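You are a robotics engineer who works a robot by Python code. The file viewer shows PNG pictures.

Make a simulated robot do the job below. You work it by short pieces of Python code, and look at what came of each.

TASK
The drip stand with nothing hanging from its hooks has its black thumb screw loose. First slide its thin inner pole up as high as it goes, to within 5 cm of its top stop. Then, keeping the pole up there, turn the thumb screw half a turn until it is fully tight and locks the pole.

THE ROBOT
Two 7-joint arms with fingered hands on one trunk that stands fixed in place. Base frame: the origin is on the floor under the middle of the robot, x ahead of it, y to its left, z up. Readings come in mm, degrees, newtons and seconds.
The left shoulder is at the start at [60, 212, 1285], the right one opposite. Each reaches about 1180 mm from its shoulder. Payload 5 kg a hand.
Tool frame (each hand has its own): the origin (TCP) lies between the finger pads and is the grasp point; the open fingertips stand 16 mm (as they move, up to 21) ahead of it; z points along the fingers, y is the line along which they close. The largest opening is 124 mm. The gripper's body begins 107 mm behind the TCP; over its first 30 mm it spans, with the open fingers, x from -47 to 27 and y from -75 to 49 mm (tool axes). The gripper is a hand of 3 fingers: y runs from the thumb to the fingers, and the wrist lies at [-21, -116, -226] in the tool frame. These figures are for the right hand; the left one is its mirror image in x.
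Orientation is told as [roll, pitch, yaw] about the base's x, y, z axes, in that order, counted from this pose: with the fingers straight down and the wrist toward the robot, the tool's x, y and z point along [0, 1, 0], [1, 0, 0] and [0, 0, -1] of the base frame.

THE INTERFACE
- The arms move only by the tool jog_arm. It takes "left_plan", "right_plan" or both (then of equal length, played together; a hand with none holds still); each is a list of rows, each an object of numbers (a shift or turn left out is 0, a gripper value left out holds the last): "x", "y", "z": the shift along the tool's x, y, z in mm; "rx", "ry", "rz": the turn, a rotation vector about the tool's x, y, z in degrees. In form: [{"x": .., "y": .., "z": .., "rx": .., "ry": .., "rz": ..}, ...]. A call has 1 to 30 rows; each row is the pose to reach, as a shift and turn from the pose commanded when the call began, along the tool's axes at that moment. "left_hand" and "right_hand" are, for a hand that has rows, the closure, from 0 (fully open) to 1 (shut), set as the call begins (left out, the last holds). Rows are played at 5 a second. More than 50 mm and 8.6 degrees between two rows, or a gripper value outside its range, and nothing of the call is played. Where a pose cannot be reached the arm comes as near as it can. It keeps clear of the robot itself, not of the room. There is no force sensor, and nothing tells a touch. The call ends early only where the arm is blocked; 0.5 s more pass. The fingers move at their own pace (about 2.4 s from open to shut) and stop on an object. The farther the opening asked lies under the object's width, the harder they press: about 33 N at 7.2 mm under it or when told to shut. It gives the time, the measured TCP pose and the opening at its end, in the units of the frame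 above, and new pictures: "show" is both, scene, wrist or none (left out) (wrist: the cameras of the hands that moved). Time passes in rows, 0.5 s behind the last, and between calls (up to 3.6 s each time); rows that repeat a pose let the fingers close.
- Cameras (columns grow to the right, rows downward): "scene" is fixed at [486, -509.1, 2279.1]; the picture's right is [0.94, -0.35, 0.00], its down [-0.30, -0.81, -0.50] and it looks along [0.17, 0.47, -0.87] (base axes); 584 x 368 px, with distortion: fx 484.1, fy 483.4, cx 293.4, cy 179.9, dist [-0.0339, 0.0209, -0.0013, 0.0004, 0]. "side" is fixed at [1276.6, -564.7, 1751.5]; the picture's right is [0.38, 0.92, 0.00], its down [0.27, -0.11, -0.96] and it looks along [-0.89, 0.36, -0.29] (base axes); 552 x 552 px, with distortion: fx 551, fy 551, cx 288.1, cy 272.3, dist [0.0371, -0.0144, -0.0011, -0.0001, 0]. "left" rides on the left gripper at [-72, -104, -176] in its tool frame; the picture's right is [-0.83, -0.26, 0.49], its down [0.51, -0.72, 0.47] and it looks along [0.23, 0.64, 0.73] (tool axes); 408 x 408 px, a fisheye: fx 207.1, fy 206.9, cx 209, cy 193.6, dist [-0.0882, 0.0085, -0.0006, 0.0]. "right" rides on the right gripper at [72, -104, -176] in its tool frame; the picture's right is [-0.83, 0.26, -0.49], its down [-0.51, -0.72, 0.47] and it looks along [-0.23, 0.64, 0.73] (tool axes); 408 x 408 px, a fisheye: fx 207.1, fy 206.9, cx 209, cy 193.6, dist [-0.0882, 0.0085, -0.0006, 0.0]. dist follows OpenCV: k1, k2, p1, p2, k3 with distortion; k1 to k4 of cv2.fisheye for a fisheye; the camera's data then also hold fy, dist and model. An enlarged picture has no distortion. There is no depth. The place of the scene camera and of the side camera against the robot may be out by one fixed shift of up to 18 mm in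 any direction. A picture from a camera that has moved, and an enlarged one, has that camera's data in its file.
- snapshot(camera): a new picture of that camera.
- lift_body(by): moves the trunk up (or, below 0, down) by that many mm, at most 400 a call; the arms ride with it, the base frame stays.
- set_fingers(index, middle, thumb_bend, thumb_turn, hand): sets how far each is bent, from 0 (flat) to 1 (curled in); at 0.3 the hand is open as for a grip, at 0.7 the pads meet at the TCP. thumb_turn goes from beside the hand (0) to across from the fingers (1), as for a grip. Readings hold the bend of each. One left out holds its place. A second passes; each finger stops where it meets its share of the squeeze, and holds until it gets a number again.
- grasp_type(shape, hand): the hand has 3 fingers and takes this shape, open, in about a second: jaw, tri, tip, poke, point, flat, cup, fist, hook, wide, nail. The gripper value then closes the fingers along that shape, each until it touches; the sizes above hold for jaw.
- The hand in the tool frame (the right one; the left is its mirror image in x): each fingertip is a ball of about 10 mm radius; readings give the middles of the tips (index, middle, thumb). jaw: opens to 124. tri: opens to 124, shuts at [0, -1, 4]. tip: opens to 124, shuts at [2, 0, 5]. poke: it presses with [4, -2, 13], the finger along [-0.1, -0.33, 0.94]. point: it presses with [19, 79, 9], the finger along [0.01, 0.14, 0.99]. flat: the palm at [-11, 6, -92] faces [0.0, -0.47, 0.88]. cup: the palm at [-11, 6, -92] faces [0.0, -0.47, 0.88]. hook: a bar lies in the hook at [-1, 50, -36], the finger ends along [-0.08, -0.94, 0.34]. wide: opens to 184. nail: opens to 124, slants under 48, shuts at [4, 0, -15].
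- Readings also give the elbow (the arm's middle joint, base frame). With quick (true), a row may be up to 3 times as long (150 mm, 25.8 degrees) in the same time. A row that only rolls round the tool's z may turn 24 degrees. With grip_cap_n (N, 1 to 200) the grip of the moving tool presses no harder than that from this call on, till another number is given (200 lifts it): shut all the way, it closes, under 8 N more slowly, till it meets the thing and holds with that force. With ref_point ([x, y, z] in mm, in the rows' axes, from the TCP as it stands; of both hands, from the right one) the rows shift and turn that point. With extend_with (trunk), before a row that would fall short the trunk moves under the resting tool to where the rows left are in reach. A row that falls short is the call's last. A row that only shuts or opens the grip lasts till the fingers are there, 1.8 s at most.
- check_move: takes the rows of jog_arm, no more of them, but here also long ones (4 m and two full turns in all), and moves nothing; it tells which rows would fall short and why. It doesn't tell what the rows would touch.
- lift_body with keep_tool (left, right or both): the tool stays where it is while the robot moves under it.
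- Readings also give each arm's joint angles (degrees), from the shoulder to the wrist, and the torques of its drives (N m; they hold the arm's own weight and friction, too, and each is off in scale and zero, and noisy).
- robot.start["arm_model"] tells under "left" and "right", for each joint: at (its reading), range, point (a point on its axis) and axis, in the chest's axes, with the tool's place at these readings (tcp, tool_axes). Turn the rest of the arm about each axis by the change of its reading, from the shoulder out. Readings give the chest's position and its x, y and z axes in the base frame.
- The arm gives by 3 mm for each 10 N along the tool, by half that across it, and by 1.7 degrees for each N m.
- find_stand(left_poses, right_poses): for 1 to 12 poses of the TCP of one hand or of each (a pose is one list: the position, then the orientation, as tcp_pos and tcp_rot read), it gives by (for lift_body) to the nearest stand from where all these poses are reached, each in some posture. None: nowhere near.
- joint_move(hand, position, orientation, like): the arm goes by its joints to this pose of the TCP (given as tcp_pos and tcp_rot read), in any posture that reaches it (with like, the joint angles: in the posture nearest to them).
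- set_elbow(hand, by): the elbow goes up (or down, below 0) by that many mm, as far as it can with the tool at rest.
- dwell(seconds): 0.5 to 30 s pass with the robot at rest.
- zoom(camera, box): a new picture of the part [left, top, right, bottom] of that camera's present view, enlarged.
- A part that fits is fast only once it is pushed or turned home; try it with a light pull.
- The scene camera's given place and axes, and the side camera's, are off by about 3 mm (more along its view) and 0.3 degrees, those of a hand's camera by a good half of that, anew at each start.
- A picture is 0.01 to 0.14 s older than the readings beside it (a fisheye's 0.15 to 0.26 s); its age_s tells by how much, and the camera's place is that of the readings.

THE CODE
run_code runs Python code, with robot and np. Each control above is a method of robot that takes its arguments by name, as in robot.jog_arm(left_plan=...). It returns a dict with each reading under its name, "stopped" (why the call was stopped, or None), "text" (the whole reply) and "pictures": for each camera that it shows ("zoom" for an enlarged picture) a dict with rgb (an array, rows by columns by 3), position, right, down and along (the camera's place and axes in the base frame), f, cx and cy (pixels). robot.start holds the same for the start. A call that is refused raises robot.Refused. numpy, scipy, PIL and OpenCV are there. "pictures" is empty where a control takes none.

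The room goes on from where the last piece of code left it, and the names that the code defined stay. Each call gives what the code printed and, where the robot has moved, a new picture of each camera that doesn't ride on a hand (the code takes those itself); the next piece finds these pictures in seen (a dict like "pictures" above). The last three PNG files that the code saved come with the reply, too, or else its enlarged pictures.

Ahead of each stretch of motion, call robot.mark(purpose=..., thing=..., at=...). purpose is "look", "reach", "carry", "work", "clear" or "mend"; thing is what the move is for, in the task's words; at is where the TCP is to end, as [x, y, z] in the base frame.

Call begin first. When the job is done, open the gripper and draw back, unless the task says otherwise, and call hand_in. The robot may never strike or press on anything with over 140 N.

Request:
begin()

```text
The code runs in /workdir/runs/start0.
clock: 0.0
left_tcp_pos: [693.0, 5.7, 1668.5]
left_tcp_rot: [0.0, 0.0, 0.0]
left_opening: 123.5
left_shape: jaw
left_bend: [0.3, 0.3, 0.3, 0.97]
left_fingertips: [[-8.2, 71.6, 4.2], [15.6, 70.9, 5.4], [0.2, -71.8, 1.1]]
left_joint angles: [147.2, 13.3, -59.5, 63.6, 73.1, -115.2, 45.7]
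left_joint torques: [34.25, 4.58, 5.9, -3.97, -1.39, 1.23, -0.7]
left_elbow: [440.3, 293.4, 1564.6]
right_tcp_pos: [482.9, -555.5, 1697.1]
right_tcp_rot: [0.0, -0.1, 0.0]
right_opening: 123.4
right_shape: jaw
right_bend: [0.3, 0.3, 0.3, 0.97]
right_fingertips: [[8.6, 71.3, 4.6], [-15.9, 71.4, 5.2], [0.1, -71.6, 1.8]]
right_joint angles: [29.0, 130.0, 31.3, 69.4, 123.6, -95.8, 2.5]
right_joint torques: [10.43, 31.71, 12.52, -5.94, 0.03, 1.36, -0.08]
right_elbow: [55.6, -563.6, 1608.2]
trunk travel left (down, up): [-475.0, 88.0]
chest position: [40.9, -0.2, 1292.6]
chest axes: [[0.9209, 0.0002, -0.3898], [-0.0002, 1.0, 0.0], [0.3898, 0.0001, 0.9209]]
at 0 s; pictures: scene, side
```

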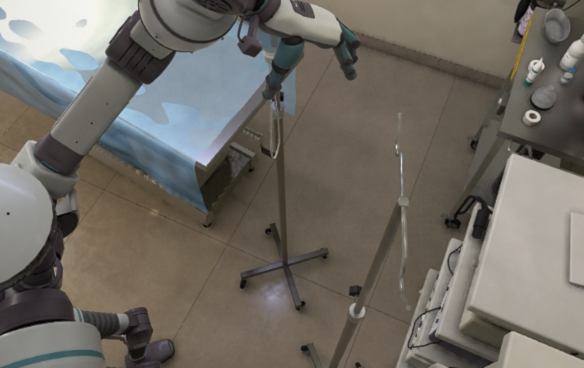

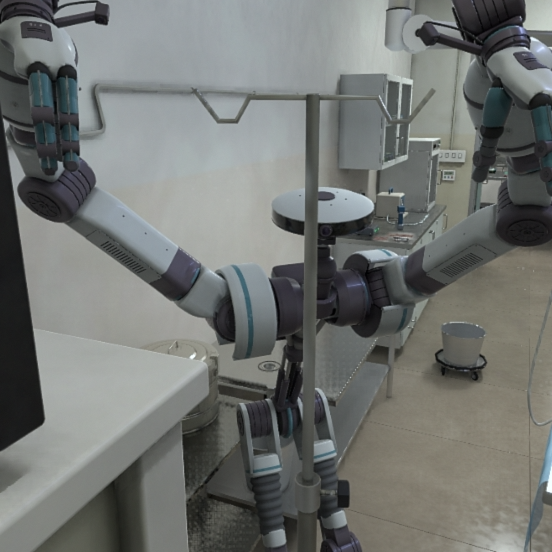

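```python
import json
print(robot.start.keys())
print(json.dumps(robot.start['arm_model'],default=lambda o: np.array(o).tolist()))
for k,v in robot.start['pictures'].items():
    print(k,{a:b for a,b in v.items() if a!='rgb'})
from PIL import Image
def save(p,name,s=1):
    im=Image.fromarray(p['rgb'] if isinstance(p,dict) else p)
    if s!=1: im=im.resize((int(im.width*s),int(im.height*s)),Image.LANCZOS)
    im.save(name)
z1=robot.zoom(camera='side',box=[255,440,375,552])['pictures']['zoom']
z2=robot.zoom(camera='scene',box=[310,260,410,360])['pictures']['zoom']
save(z1,'a.png');save(z2,'b.png')
save(robot.start['pictures']['scene'],'c.png',2)
print({a:b for a,b in z1.items() if a!='rgb'},z1['rgb'].shape)
print({a:b for a,b in z2.items() if a!='rgb'},z2['rgb'].shape)
```

```text
dict_keys(['stopped', 'text', 'clock', 'left_tcp_pos', 'left_tcp_rot', 'left_opening', 'left_shape', 'left_bend', 'left_fingertips', 'left_joint angles', 'left_joint torques', 'left_elbow', 'right_tcp_pos', 'right_tcp_rot', 'right_opening', 'right_shape', 'right_bend', 'right_fingertips', 'right_joint angles', 'right_joint torques', 'right_elbow', 'trunk travel left (down, up)', 'chest position', 'chest axes', 'pictures', 'arm_model'])
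{"left": {"at": [147.22, 13.33, -59.48, 63.56, 73.11, -115.17, 45.73], "range": [[-66.0, 170.0], [-23.0, 147.0], [-147.0, 147.0], [2.0, 144.0], [-164.0, 164.0], [-115.0, 115.0], [-172.0, 172.0]], "point": [[20.0, 127.9, 0.0], [20.0, 211.7, 0.0], [95.6, 244.8, 117.4], [260.5, 291.9, 407.2], [275.3, 221.2, 533.9], [259.9, 26.6, 762.1], [307.5, 26.6, 734.5]], "axis": [[0.0, -1.0, 0.0], [-0.8407, 0.0, 0.5414], [-0.5268, -0.2306, -0.8181], [0.7877, -0.4941, -0.368], [0.0514, 0.648, -0.7599], [-0.3586, -0.6982, -0.6196], [-0.8654, -0.0001, 0.501]], "slides": [false, false, false, false, false, false, false], "tcp": [454.4, 5.3, 599.5], "tool_axes": [[-0.0002, 1.0, -0.0002], [0.921, 0.0003, 0.3896], [0.3896, -0.0001, -0.921]]}, "right": {"at": [28.99, 129.97, 31.29, 69.39, 123.59, -95.76, 2.5], "range": [[-66.0, 170.0], [-23.0, 147.0], [-147.0, 147.0], [2.0, 144.0], [-164.0, 164.0], [-115.0, 115.0], [-172.0, 172.0]], "point": [[20.0, -128.0, 0.0], [20.0, -211.7, 0.0], [-24.7, -321.7, 80.6], [-109.1, -566.4, 296.2], [-68.7, -590.3, 434.2], [54.3, -577.5, 707.9], [101.9, -577.5, 680.4]], "axis": [[0.0, -1.0, 0.0], [-0.8747, 0.0, -0.4847], [-0.3114, -0.7663, 0.5619], [-0.7717, 0.549, 0.3211], [0.4095, 0.0426, 0.9113], [0.0216, -0.9991, 0.037], [0.8664, 0.0002, -0.4994]], "slides": [false, false, false, false, false, false, false], "tcp": [249.1, -556.1, 545.7], "tool_axes": [[0.0002, 1.0, 0.0008], [0.9202, -0.0005, 0.3913], [0.3913, 0.0006, -0.9202]]}}
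scene {'position': array([ 486. , -509.1, 2279.1]), 'right': array([ 0.9373, -0.3486,  0.    ]), 'down': array([-0.3022, -0.8124, -0.4987]), 'along': array([ 0.1739,  0.4674, -0.8668]), 'f': 484.1, 'cx': 293.4, 'cy': 179.9, 'fy': 483.4, 'dist': array([-0.0339,  0.0209, -0.0013,  0.0004,  0.    ]), 'model': 'radial', 'age_s': 0.077}
right {'position': array([ 378.1, -483.7, 1873.7]), 'right': array([ 0.2604, -0.8301,  0.4929]), 'down': array([-0.7197, -0.5073, -0.474 ]), 'along': array([ 0.6436, -0.2314, -0.7296]), 'f': 207.1, 'cx': 209.0, 'cy': 193.6, 'fy': 206.9, 'dist': array([-0.0882,  0.0085, -0.0006,  0.    ]), 'model': 'fisheye', 'age_s': 0.191}
left {'position': array([ 590. ,  -66.7, 1844.8]), 'right': array([-0.2614, -0.8299, -0.4929]), 'down': array([-0.7222,  0.5069, -0.4706]), 'along': array([ 0.6404,  0.233 , -0.7319]), 'f': 207.1, 'cx': 209.0, 'cy': 193.6, 'fy': 206.9, 'dist': array([-0.0882,  0.0085, -0.0006,  0.    ]), 'model': 'fisheye', 'age_s': 0.198}
side {'position': array([1276.6, -564.7, 1751.5]), 'right': array([0.3808, 0.9247, 0.    ]), 'down': array([ 0.2652, -0.1092, -0.958 ]), 'along': array([-0.8858,  0.3648, -0.2868]), 'f': 551.0, 'cx': 288.1, 'cy': 272.3, 'fy': 551.0, 'dist': array([ 0.0371, -0.0144, -0.0011, -0.0001,  0.    ]), 'model': 'radial', 'age_s': 0.108}
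{'position': array([1276.6, -564.7, 1751.5]), 'right': array([0.3808, 0.9247, 0.    ]), 'down': array([ 0.2652, -0.1092, -0.958 ]), 'along': array([-0.8858,  0.3648, -0.2868]), 'f': 2541.9, 'cx': 152.3, 'cy': -750.6, 'age_s': 0.108} (552, 552, 3)
{'position': array([ 486. , -509.1, 2279.1]), 'right': array([ 0.9373, -0.3486,  0.    ]), 'down': array([-0.3022, -0.8124, -0.4987]), 'along': array([ 0.1739,  0.4674, -0.8668]), 'f': 1778.3, 'cx': 45.7, 'cy': -295.4, 'age_s': 0.077} (372, 584, 3)
at 0 s; pictures: a.png, b.png, c.png
```

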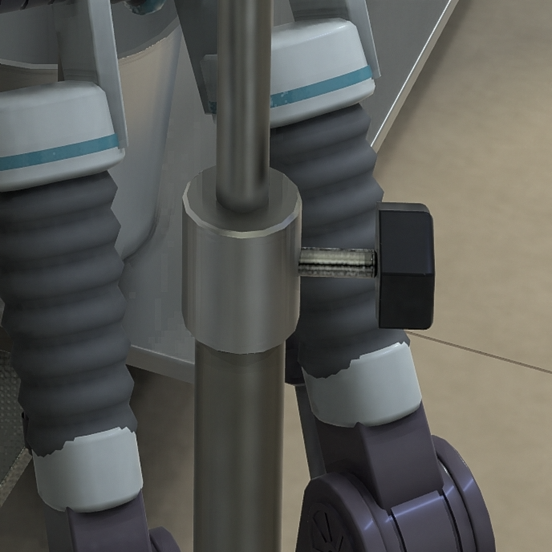

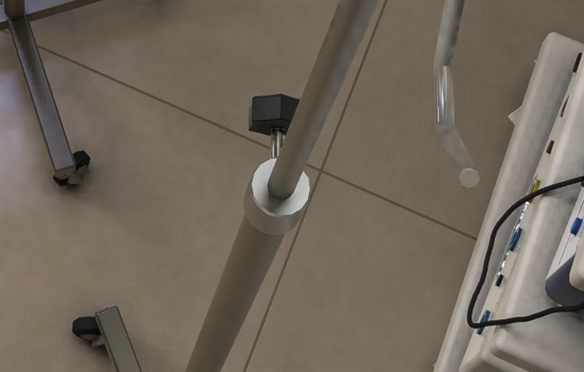

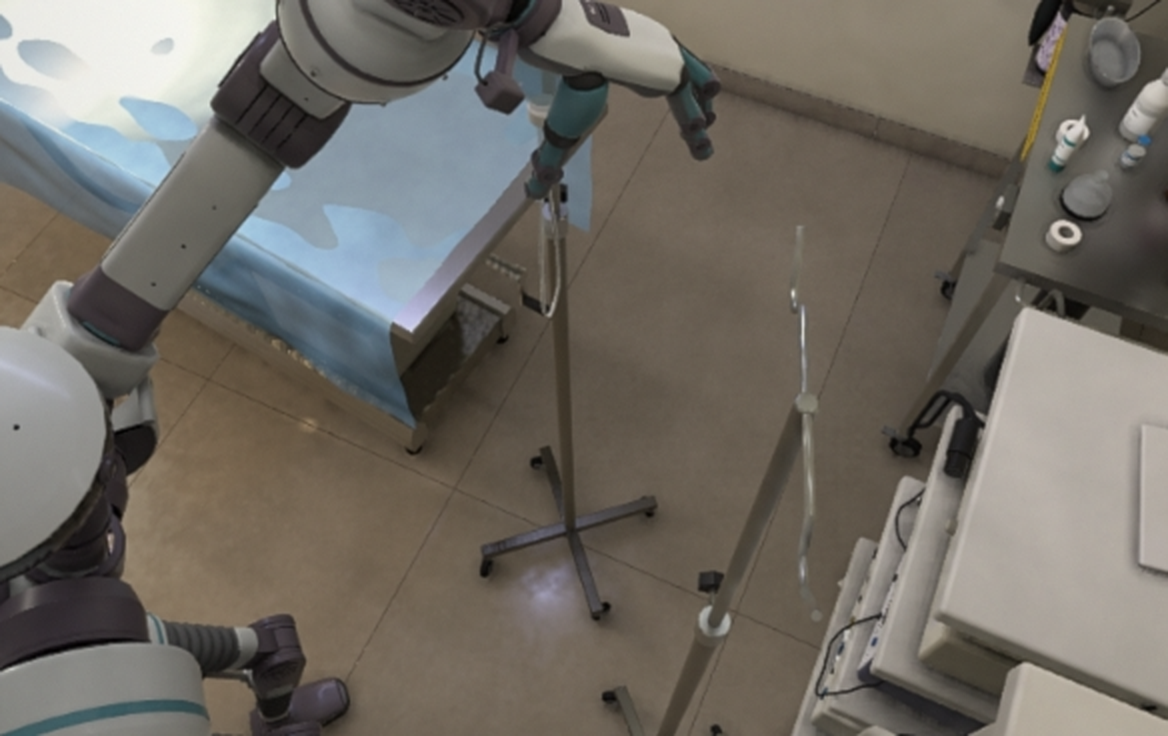

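```python
save(robot.start['pictures']['left'],'a.png',2);save(robot.start['pictures']['right'],'b.png',2)
save(robot.start['pictures']['side'],'c.png',2)
```

```text
at 0 s; pictures: a.png, b.png, c.png
```

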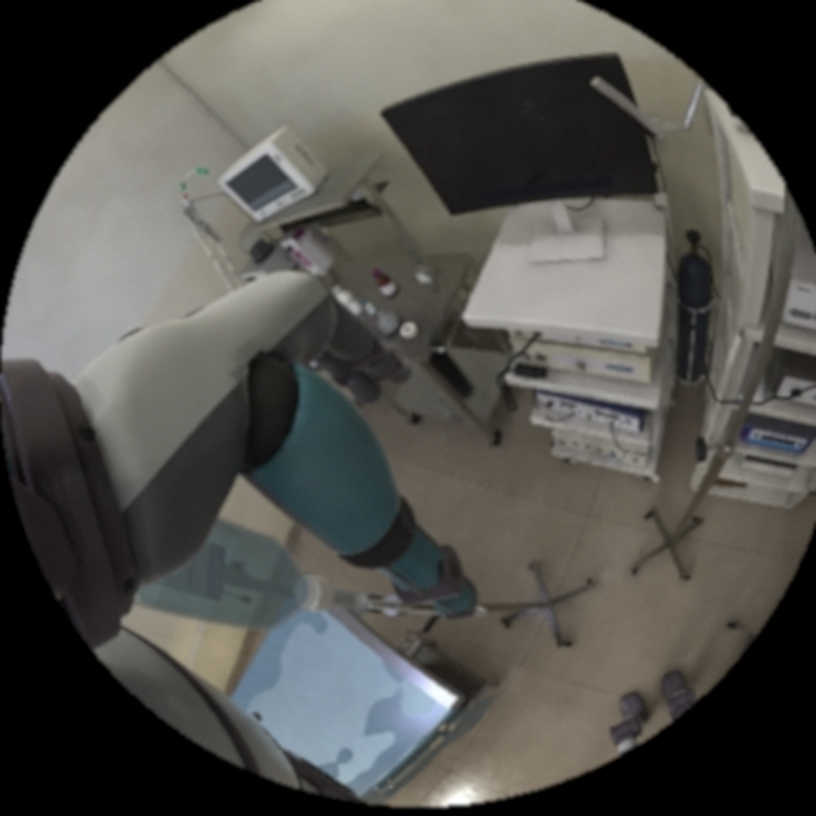

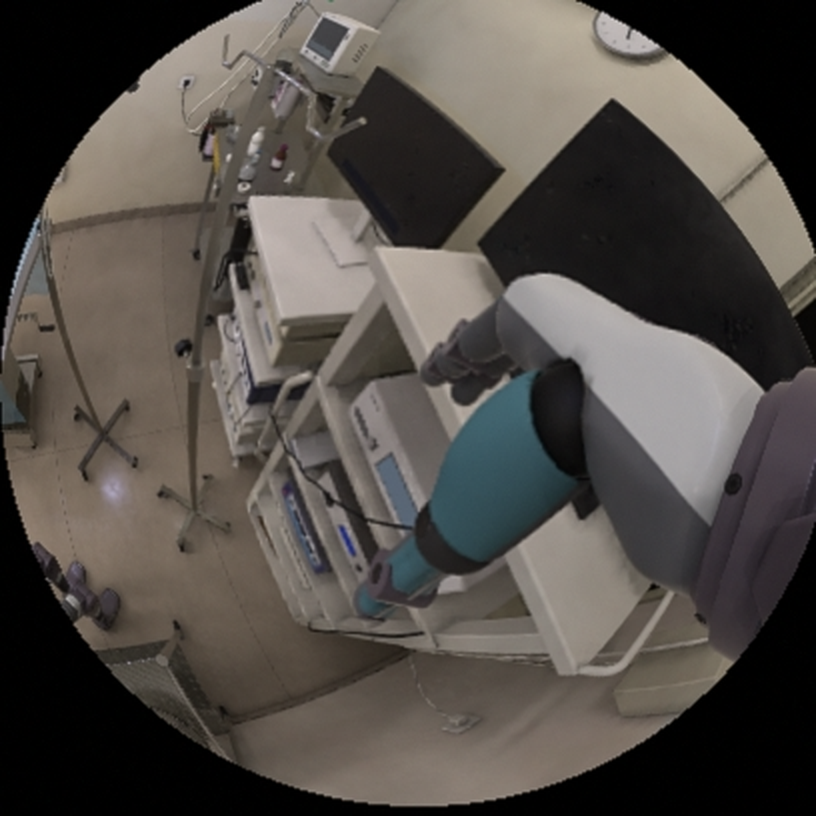

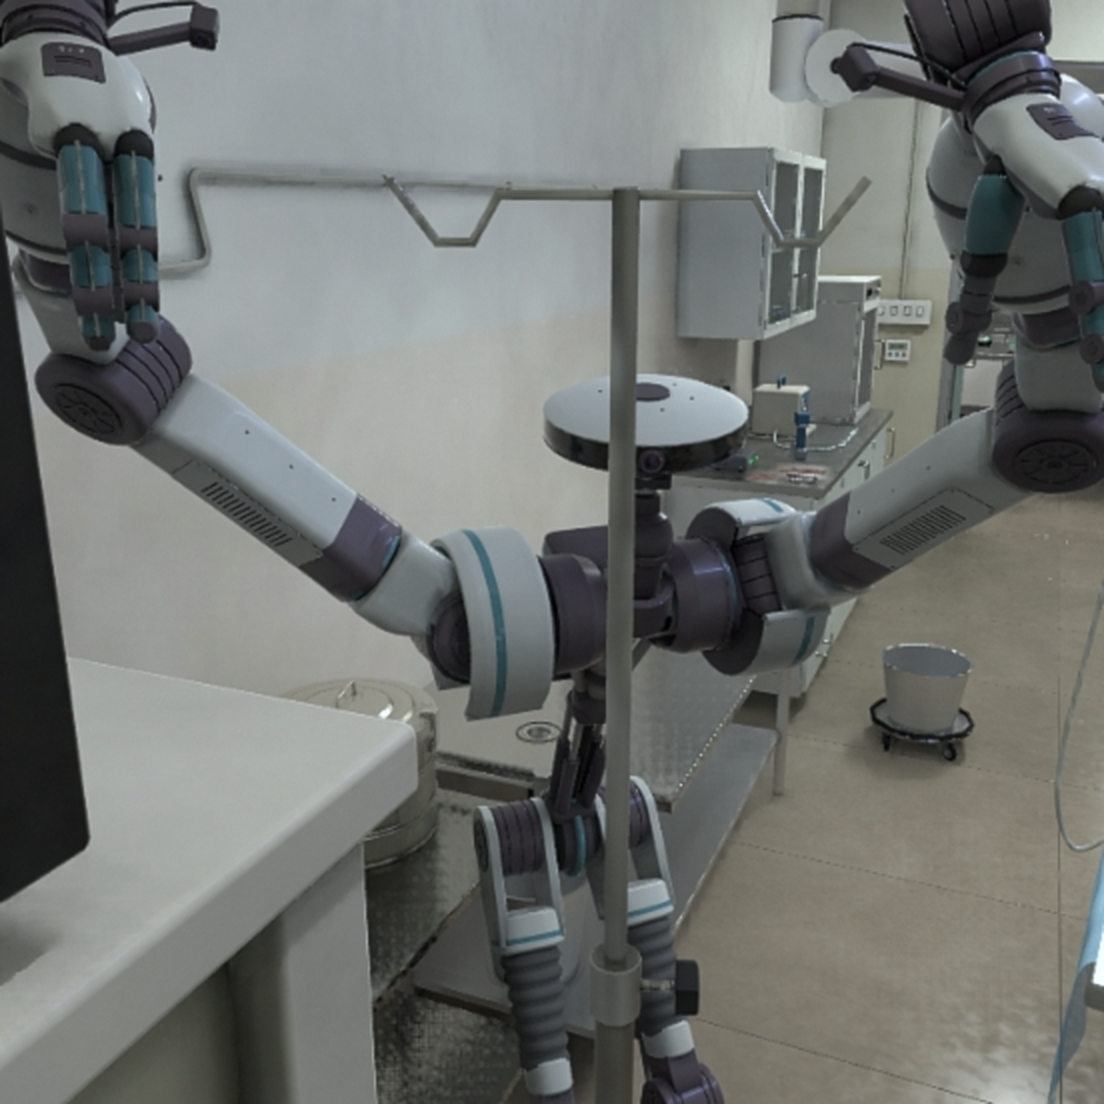

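```python
z3=robot.zoom(camera='side',box=[180,0,450,270])['pictures']['zoom']
z4=robot.zoom(camera='scene',box=[335,275,395,325])['pictures']['zoom']
z5=robot.zoom(camera='scene',box=[330,100,480,320])['pictures']['zoom']
save(z3,'a.png',2);save(z4,'b.png',2);save(z5,'c.png',2)
for z in (z3,z4,z5): print({a:b for a,b in z.items() if a in('f','cx','cy')},z['rgb'].shape)
```

```text
{'f': 1129.0, 'cx': 221.1, 'cy': 554.5} (552, 552, 3)
{'f': 3556.7, 'cx': -236.0, 'cy': -701.4} (372, 584, 3)
{'f': 812.5, 'cx': 103.5, 'cy': 134.7} (372, 584, 3)
at 0 s; pictures: a.png, b.png, c.png
```

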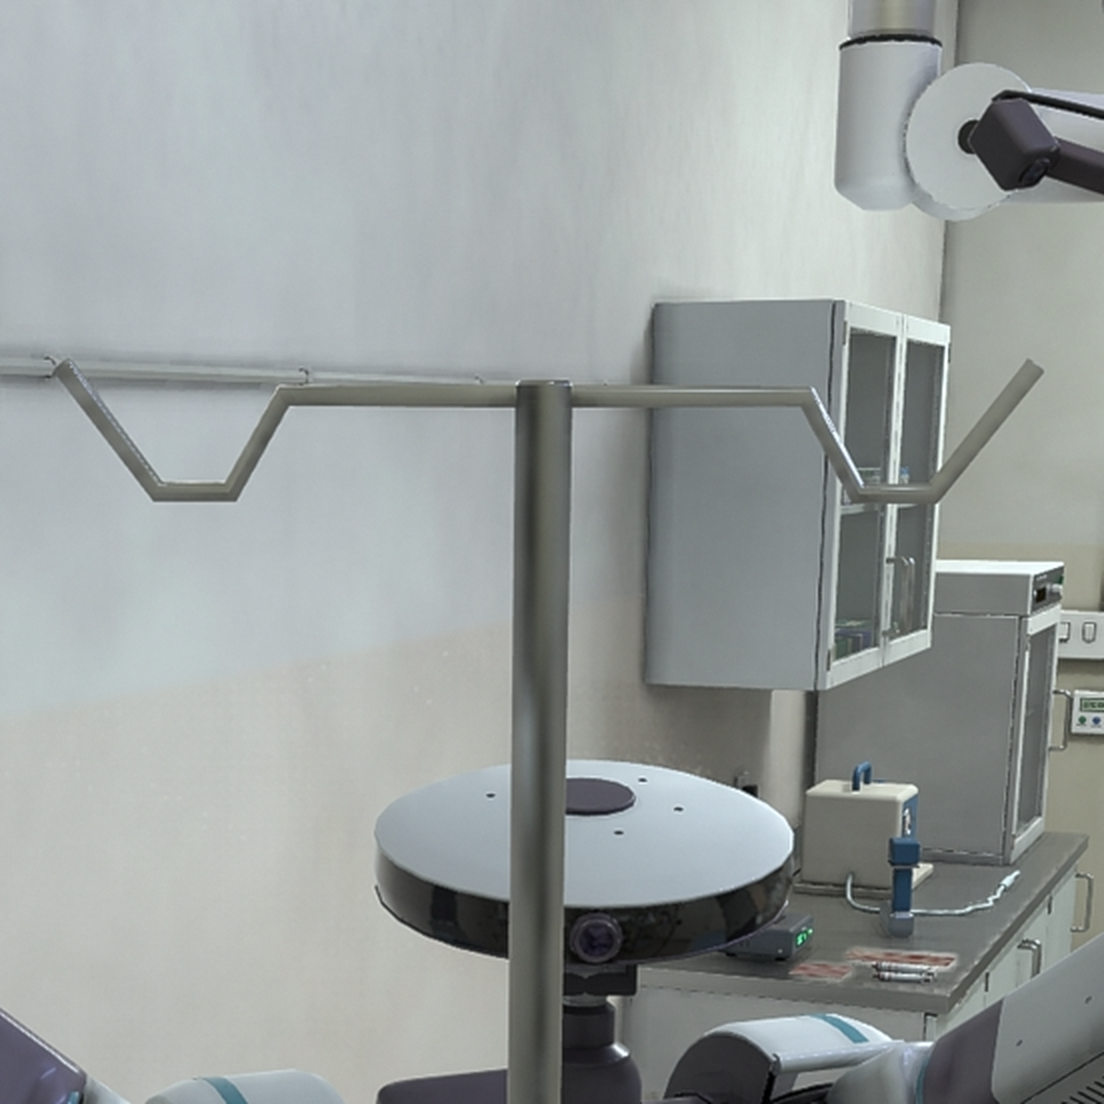

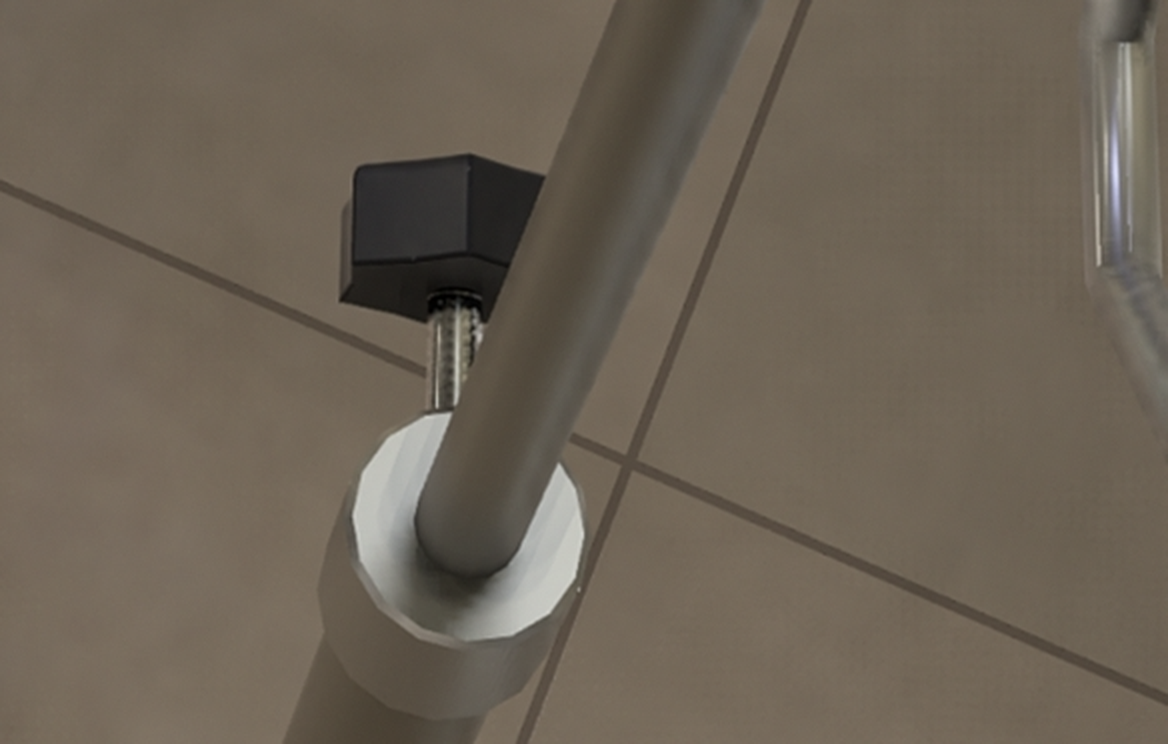

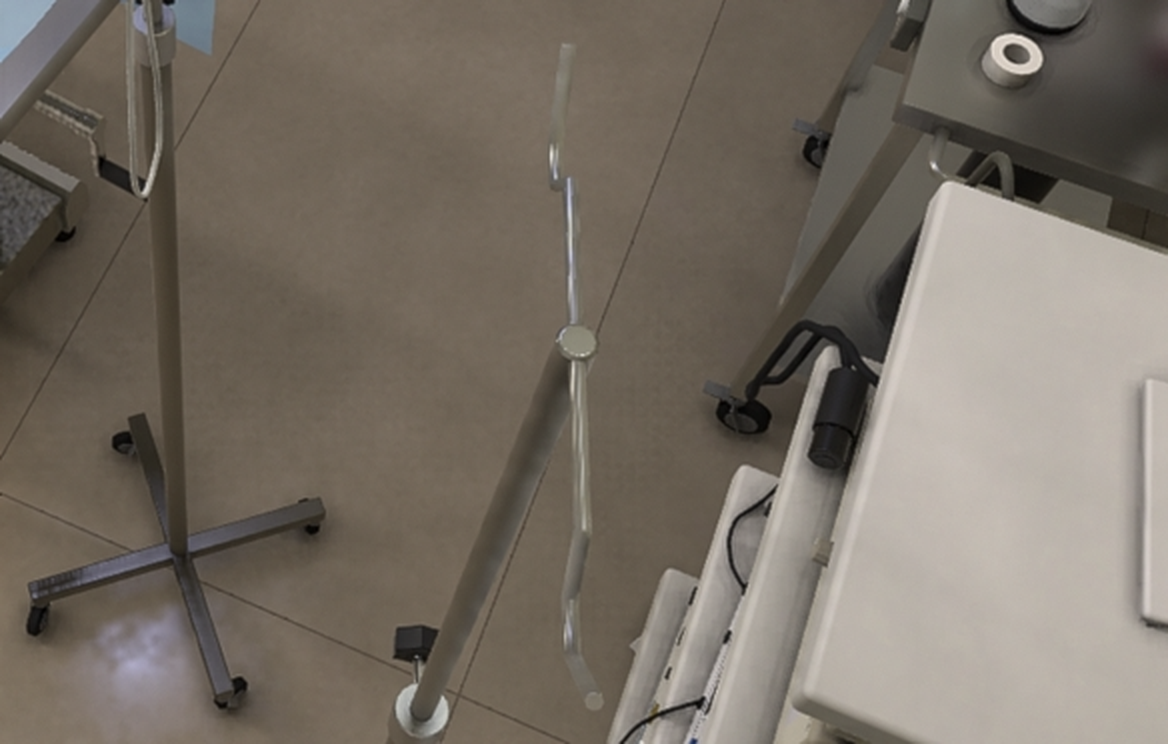

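```python
import cv2
from scipy.spatial.transform import Rotation as Rot
def Kof(c): return np.array([[c['f'],0,c['cx']],[0,c.get('fy',c['f']),c['cy']],[0,0,1.]])
def Rof(c): return np.array([c['right'],c['down'],c['along']]).T
def ray(c,u,v):
    m=c.get('model')
    if m=='fisheye':
        x,y=cv2.fisheye.undistortPoints(np.array([[[u,v]]],float),Kof(c),np.array(c['dist'],float))[0,0]
    elif m=='radial':
        x,y=cv2.undistortPoints(np.array([[[u,v]]],float),Kof(c),np.array(c['dist'],float))[0,0]
    else: x,y=(u-c['cx'])/c['f'],(v-c['cy'])/c.get('fy',c['f'])
    d=Rof(c)@np.array([x,y,1.]);return np.array(c['position'],float),d/np.linalg.norm(d)
def proj(c,P):
    q=(np.atleast_2d(P)-c['position'])@Rof(c)
    m=c.get('model')
    if m=='fisheye':
        r=np.hypot(q[:,0],q[:,1]);th=np.arctan2(r,q[:,2]);k=c['dist']
        td=th*(1+k[0]*th**2+k[1]*th**4+k[2]*th**6+k[3]*th**8)
        return np.c_[c['cx']+c['f']*td*q[:,0]/r,c['cy']+c['fy']*td*q[:,1]/r]
    if m=='radial':
        return cv2.projectPoints(q,np.zeros(3),np.zeros(3),Kof(c),np.array(c['dist'],float))[0][:,0]
    return np.c_[c['cx']+c['f']*q[:,0]/q[:,2],c['cy']+c['f']*q[:,1]/q[:,2]]
def tri(*rs):
    A=np.zeros((3,3));b=np.zeros(3)
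    for o,d in rs:
        M=np.eye(3)-np.outer(d,d);A+=M;b+=M@o
    P=np.linalg.solve(A,b)
    return P.round(1),[round(float(np.linalg.norm(np.cross(P-o,d))),1) for o,d in rs]
S=robot.start['pictures']
h=lambda u,v:((u+.5)/2-.5,(v+.5)/2-.5)
print('top',tri(ray(z3,*h(544,382)),ray(z5,*h(577,342))))
print('hookL tip',tri(ray(z3,*h(1036,366)),ray(z5,*h(568,46))))
print('hookR tip',tri(ray(z3,*h(60,366)),ray(z5,*h(594,701))))
print('collar top',tri(ray(z1,242,199),ray(z4,*h(468,525))))
print('screw at knob',tri(ray(z1,378,263),ray(z4,*h(455,303))))
print('with hand cams')
print('top',tri(ray(z3,*h(544,382)),ray(z5,*h(577,342)),ray(S['right'],*h(272,66))))
print('collar',tri(ray(z1,242,199),ray(z4,*h(468,525)),ray(S['right'],*h(195,367)),ray(S['left'],*h(724,452))))
print('collar hand',tri(ray(S['right'],*h(195,367)),ray(S['left'],*h(724,452))))
print('base hand',tri(ray(S['right'],*h(194,513)),ray(S['left'],*h(670,543))))
print('base2',tri(ray(S['right'],*h(103,437)),ray(S['left'],*h(549,603)),ray(z5,*h(179,553))))
```

```text
top (array([ 704.2, -302.3, 1763.4]), [2.5, 2.5])
hookL tip (array([ 759.2, -185.1, 1767.2]), [2.0, 2.0])
hookR tip (array([ 648.8, -419.9, 1768.2]), [2.8, 2.8])
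collar top (array([ 703.5, -303.9, 1273.6]), [3.3, 3.3])
screw at knob (array([ 720. , -268.4, 1252.5]), [4.2, 4.2])
with hand cams
top (array([ 699.4, -298.3, 1767.5]), [2.8, 8.1, 8.7])
collar (array([ 696.5, -294.5, 1260.2]), [5.9, 13.4, 0.8, 12.2])
collar hand (array([ 696.6, -289.1, 1250.8]), [5.1, 5.1])
base hand (array([ 693.4, -297.5,   53.7]), [3.9, 3.9])
base2 (array([729.7, 283.8,  30.3]), [7.1, 3.3, 10.2])
at 0 s; pictures: none, as the robot has not moved
```

```python
from PIL import ImageDraw
R0=np.array([[0,1,0],[1,0,0],[0,0,-1.]]).T
def Rtool(rpy): return Rot.from_euler('xyz',rpy,degrees=True).as_matrix()@R0
def rpyof(R): return Rot.from_matrix(R@R0.T).as_euler('xyz',degrees=True)
def tips(r,hand): return np.array(r[hand+'_tcp_pos'])+np.array(r[hand+'_fingertips'])@Rtool(r[hand+'_tcp_rot']).T
def ov(c,pts,name,s=2,rad=None):
    im=Image.fromarray(c['rgb']);im=im.resize((im.width*s,im.height*s),Image.LANCZOS);d=ImageDraw.Draw(im)
    for P in pts:
        u,v=(proj(c,np.array(P,float))[0]+.5)*s-.5
        d.line([u-4,v,u+4,v],fill='red');d.line([u,v-4,u,v+4],fill='red')
        if rad:
            rr=rad*c['f']/((np.array(P)-c['position'])@c['along'])*s
            d.ellipse([u-rr,v-rr,u+rr,v+rr],outline='yellow')
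    im.save(name)
tl=tips(robot.start,'left');tr=tips(robot.start,'right');print(tl,tr)
za=robot.zoom(camera='side',box=[452,110,552,210])['pictures']['zoom']
zb=robot.zoom(camera='side',box=[10,110,110,210])['pictures']['zoom']
zc=robot.zoom(camera='scene',box=[250,30,370,110])['pictures']['zoom']
ov(za,tl,'a.png',2,10);ov(zb,tr,'b.png',2,10);ov(zc,tl,'c.png',2,10)
```

```text
[[ 764.6   -2.5 1664.3]
 [ 763.9   21.3 1663.1]
 [ 621.2    5.9 1667.4]] [[ 554.20791991 -546.9        1692.62444892]
 [ 554.30896696 -571.4        1692.02462437]
 [ 411.30325064 -555.4        1695.17503723]]
at 0 s; pictures: a.png, b.png, c.png
```

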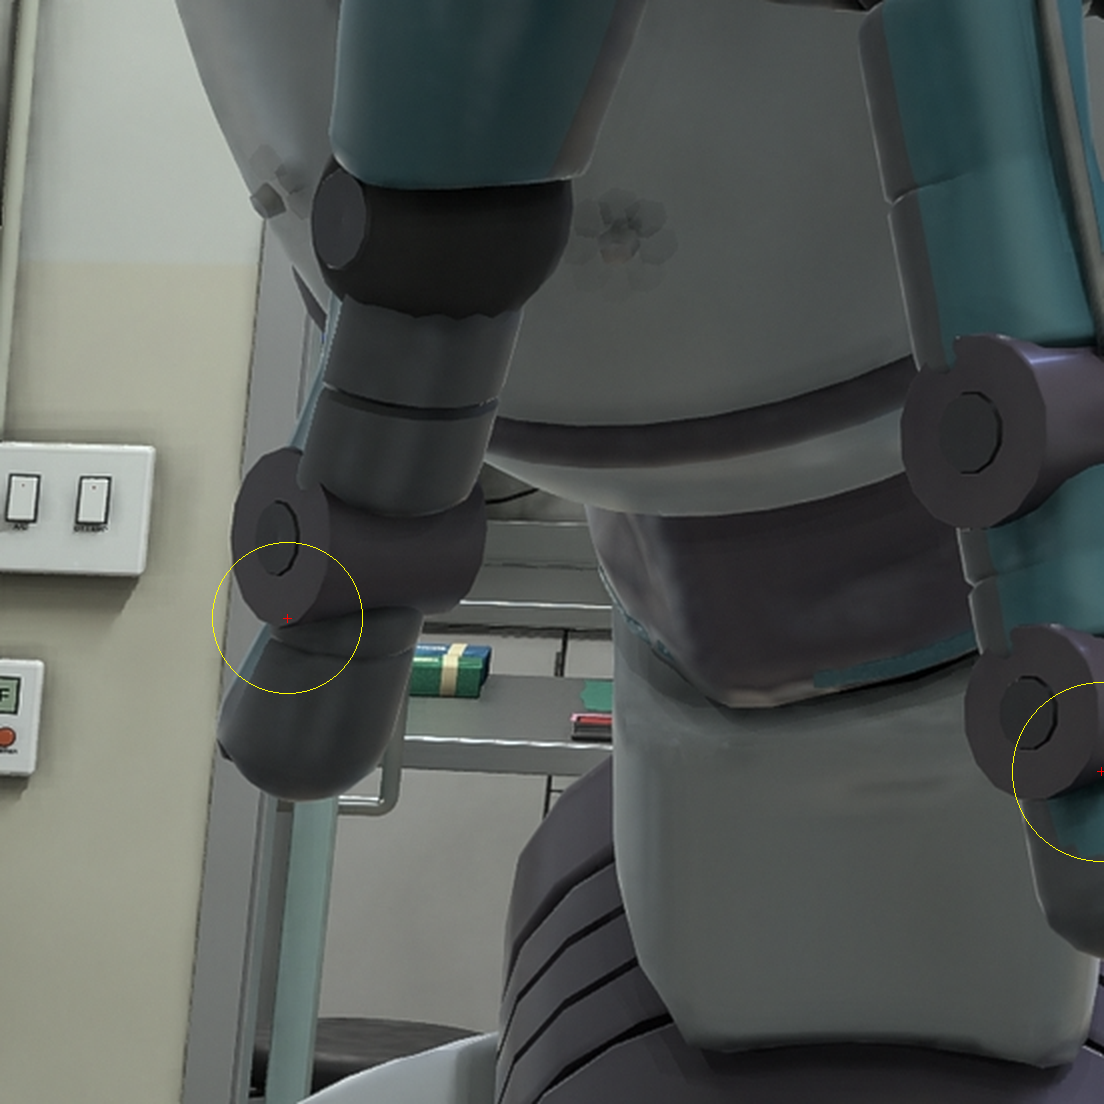

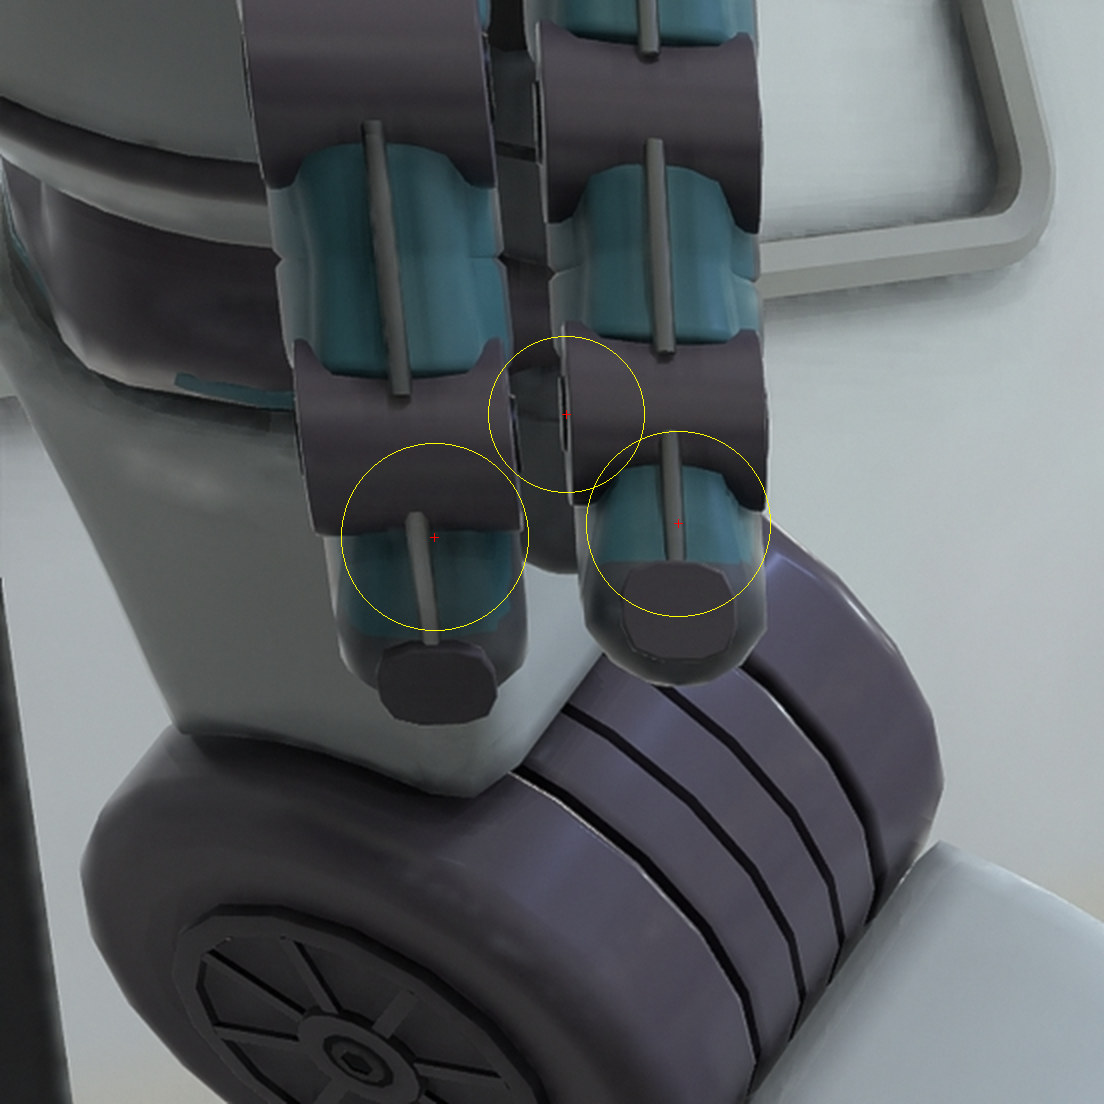

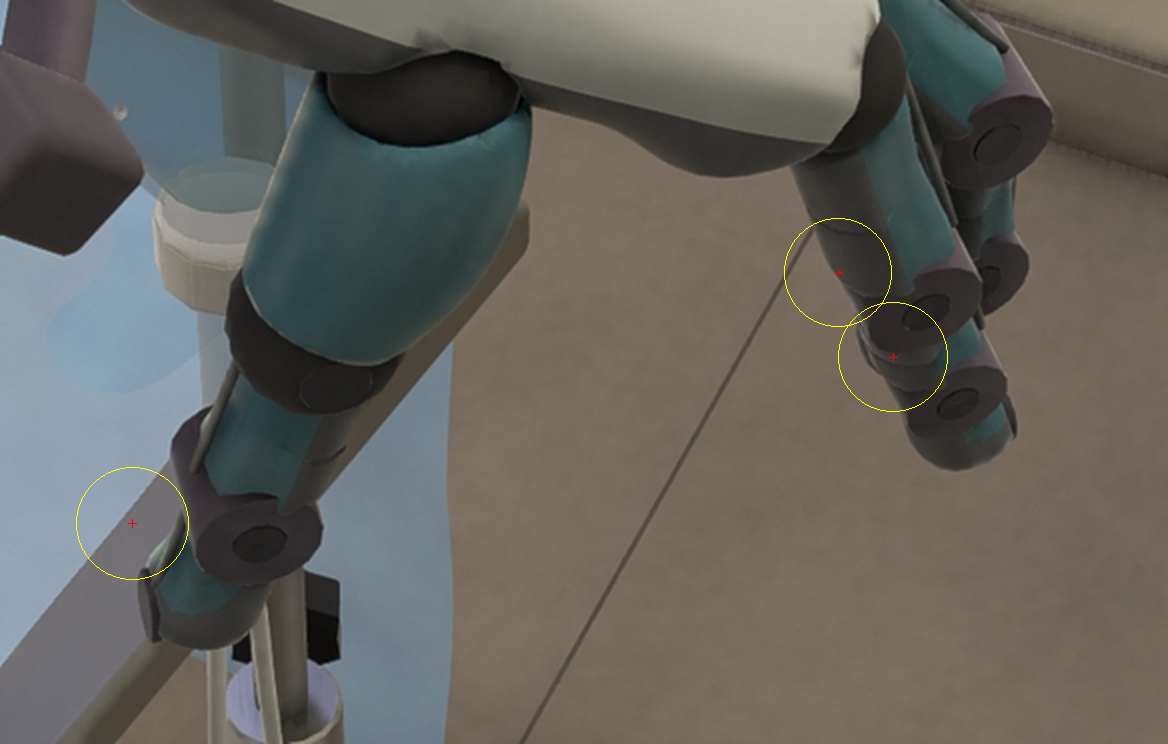

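```python
from scipy.optimize import least_squares
obs=[(za,tl[2],h(309,718)),(zb,tr[0],h(672,592)),(zb,tr[1],h(433,618)),(zc,tl[2],h(205,592)),(zc,tl[0],h(958,418))]
def res(s):
    out=[]
    for c,P,uv in obs:
        o,d=ray(c,*uv);out+=list(np.cross(P-o-s,d))
    return out
sol=least_squares(res,np.zeros(3));print(sol.x,np.round(sol.fun,1))
SH=sol.x
for n,P in dict(top=[704.2,-302.3,1763.4],collar=[703.5,-303.9,1273.6],screw=[720,-268.4,1252.5]).items(): print(n,np.array(P)+SH)
zk=robot.zoom(camera='side',box=[280,460,372,552])['pictures']['zoom']
save(zk,'a.png',2);print(zk['f'],zk['cx'],zk['cy'])
zl=robot.zoom(camera='left',box=[325,195,395,265])['pictures']['zoom']
zr=robot.zoom(camera='right',box=[60,145,130,215])['pictures']['zoom']
save(zl,'b.png',2);save(zr,'c.png',2)
print({a:b for a,b in zl.items() if a!='rgb'},{a:b for a,b in zr.items() if a!='rgb'})
```

```text
[-10.50201582   4.62840668  10.30095783] [-0.9 -1.2 -0.5  0.4  4.  -2.9  0.3  2.8 -3.6 -4.8  0.8 -0.4 -3.5  0.4
 -1.3]
top [ 693.69798418 -297.67159332 1773.70095783]
collar [ 692.99798418 -299.27159332 1283.90095783]
screw [ 709.49798418 -263.77159332 1262.80095783]
3321.9 48.3 -1125.3
{'position': array([ 590. ,  -66.7, 1844.8]), 'right': array([-0.2614, -0.8299, -0.4929]), 'down': array([-0.7222,  0.5069, -0.4706]), 'along': array([ 0.6404,  0.233 , -0.7319]), 'f': 408.6, 'cx': -265.8, 'cy': 72.8, 'age_s': 0.198} {'position': array([ 378.1, -483.7, 1873.7]), 'right': array([ 0.2604, -0.8301,  0.4929]), 'down': array([-0.7197, -0.5073, -0.474 ]), 'along': array([ 0.6436, -0.2314, -0.7296]), 'f': 716.2, 'cx': 699.7, 'cy': 269.4, 'age_s': 0.191}
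at 0 s; pictures: a.png, b.png, c.png
```

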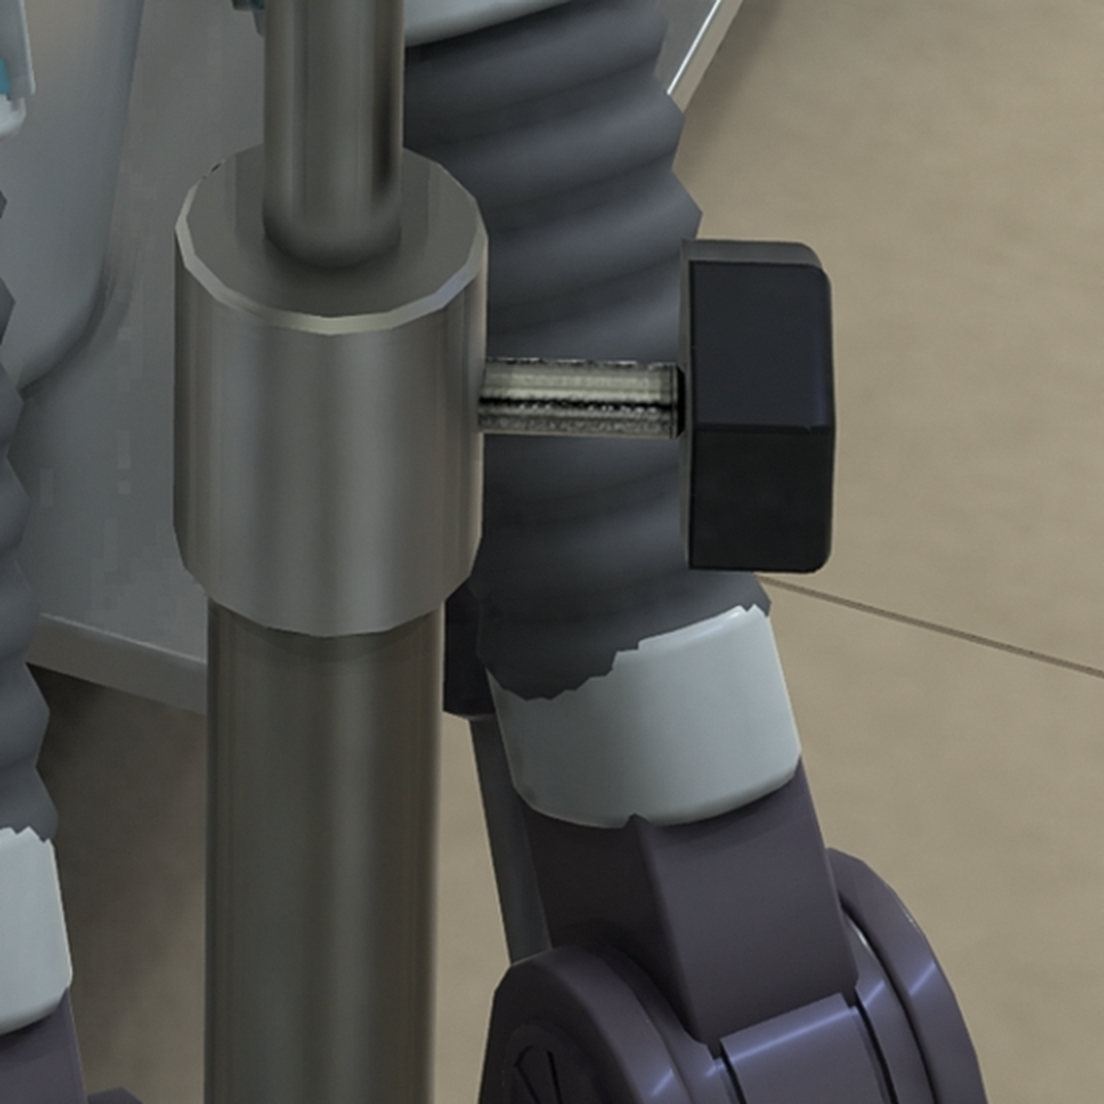

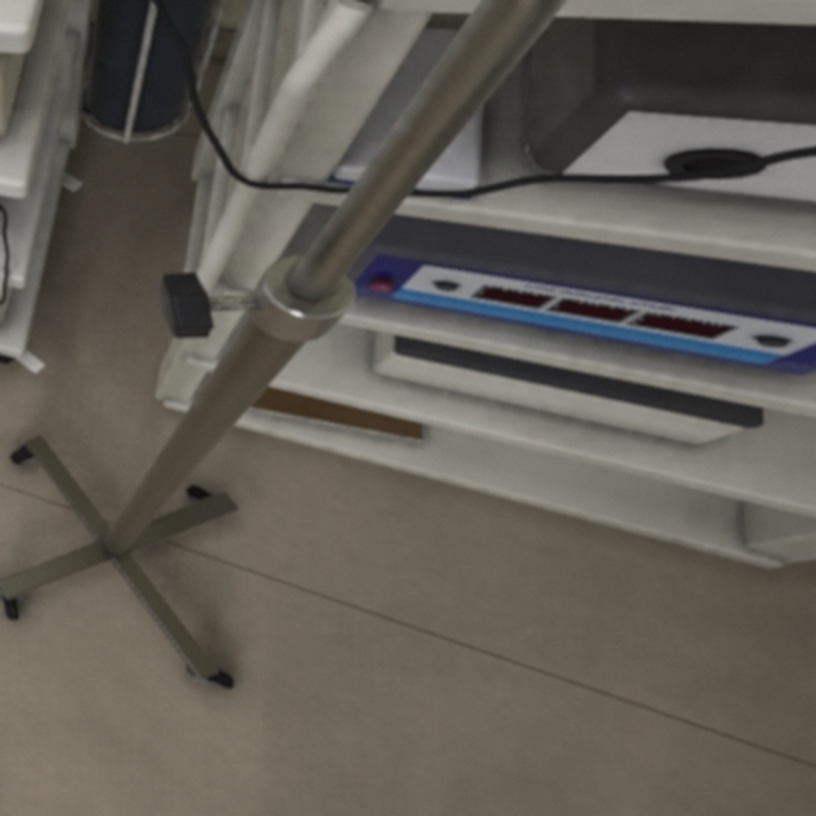

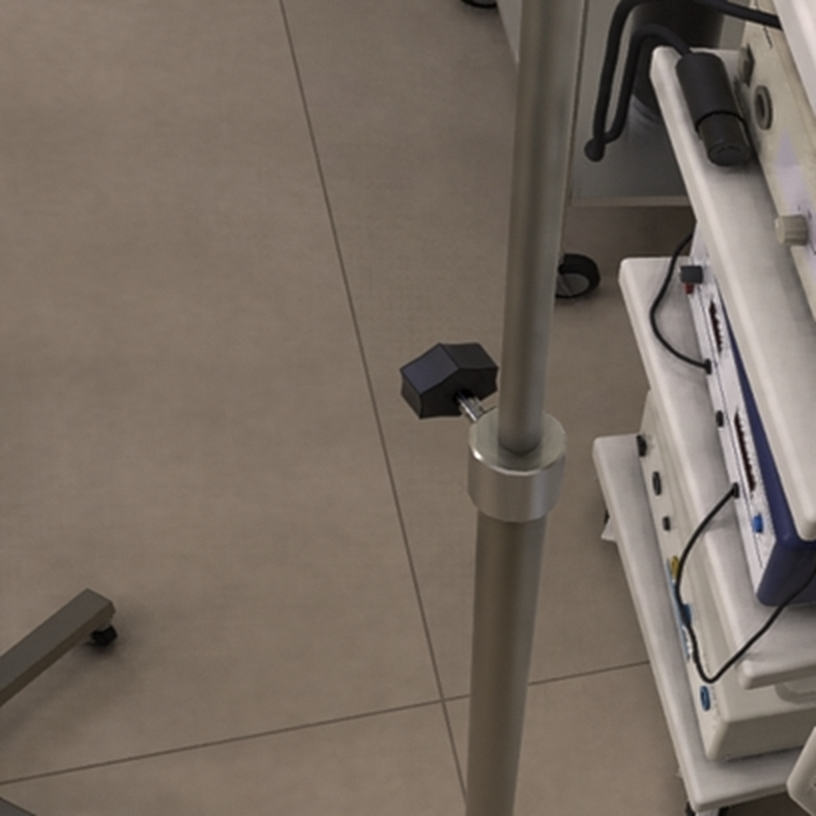

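```python
def shifted(c):
    c=dict(c);c['position']=np.array(c['position'])+SH;return c
sc,sd=shifted(S['scene']),shifted(S['side'])
L,Rr=S['left'],S['right']
print('collar top', tri(ray(shifted(zk),*h(332,226)),ray(shifted(z4),*h(468,525)),ray(zl,*h(308,283)),ray(zr,*h(518,438))))
print('white cart front-left corner',tri(ray(sc,*h(1026,310)),ray(L,*h(464,316)),ray(Rr,*h(249,198))))
print('white cart front-right corner',tri(ray(sc,*h(934,612)),ray(L,*h(661,338)),ray(Rr,*h(281,322))))
print('tall cart corner',tri(ray(sd,*h(412,726)),ray(L,*h(783,195)),ray(Rr,*h(374,248))))
print('bed corner',tri(ray(sc,*h(408,333)),ray(L,*h(460,700))))
print('drip chamber/bag bottom',tri(ray(shifted(zc),*h(235,215)),ray(L,*h(312,593))))
zo=robot.zoom(camera='left',box=[50,230,270,380])['pictures']['zoom'];save(zo,'a.png',2)
zp=robot.zoom(camera='right',box=[90,100,260,330])['pictures']['zoom'];save(zp,'b.png',2)
zq=robot.zoom(camera='scene',box=[200,0,340,180])['pictures']['zoom'];save(zq,'c.png',2)
```

```text
collar top (array([ 694.2, -297.5, 1283.1]), [2.7, 5.1, 4.0, 0.5])
white cart front-left corner (array([1319.7,  -18.2, 1142.4]), [7.2, 5.3, 5.3])
white cart front-right corner (array([ 974.4, -355.2, 1146.1]), [3.5, 4.3, 1.7])
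tall cart corner (array([ 811.7, -464.9, 1555.8]), [18.5, 19.3, 9.5])
bed corner (array([488. , 410.1, 887. ]), [2.3, 2.3])
drip chamber/bag bottom (array([ 679.9,  163.6, 1586.5]), [2.3, 2.3])
at 0 s; pictures: a.png, b.png, c.png
```

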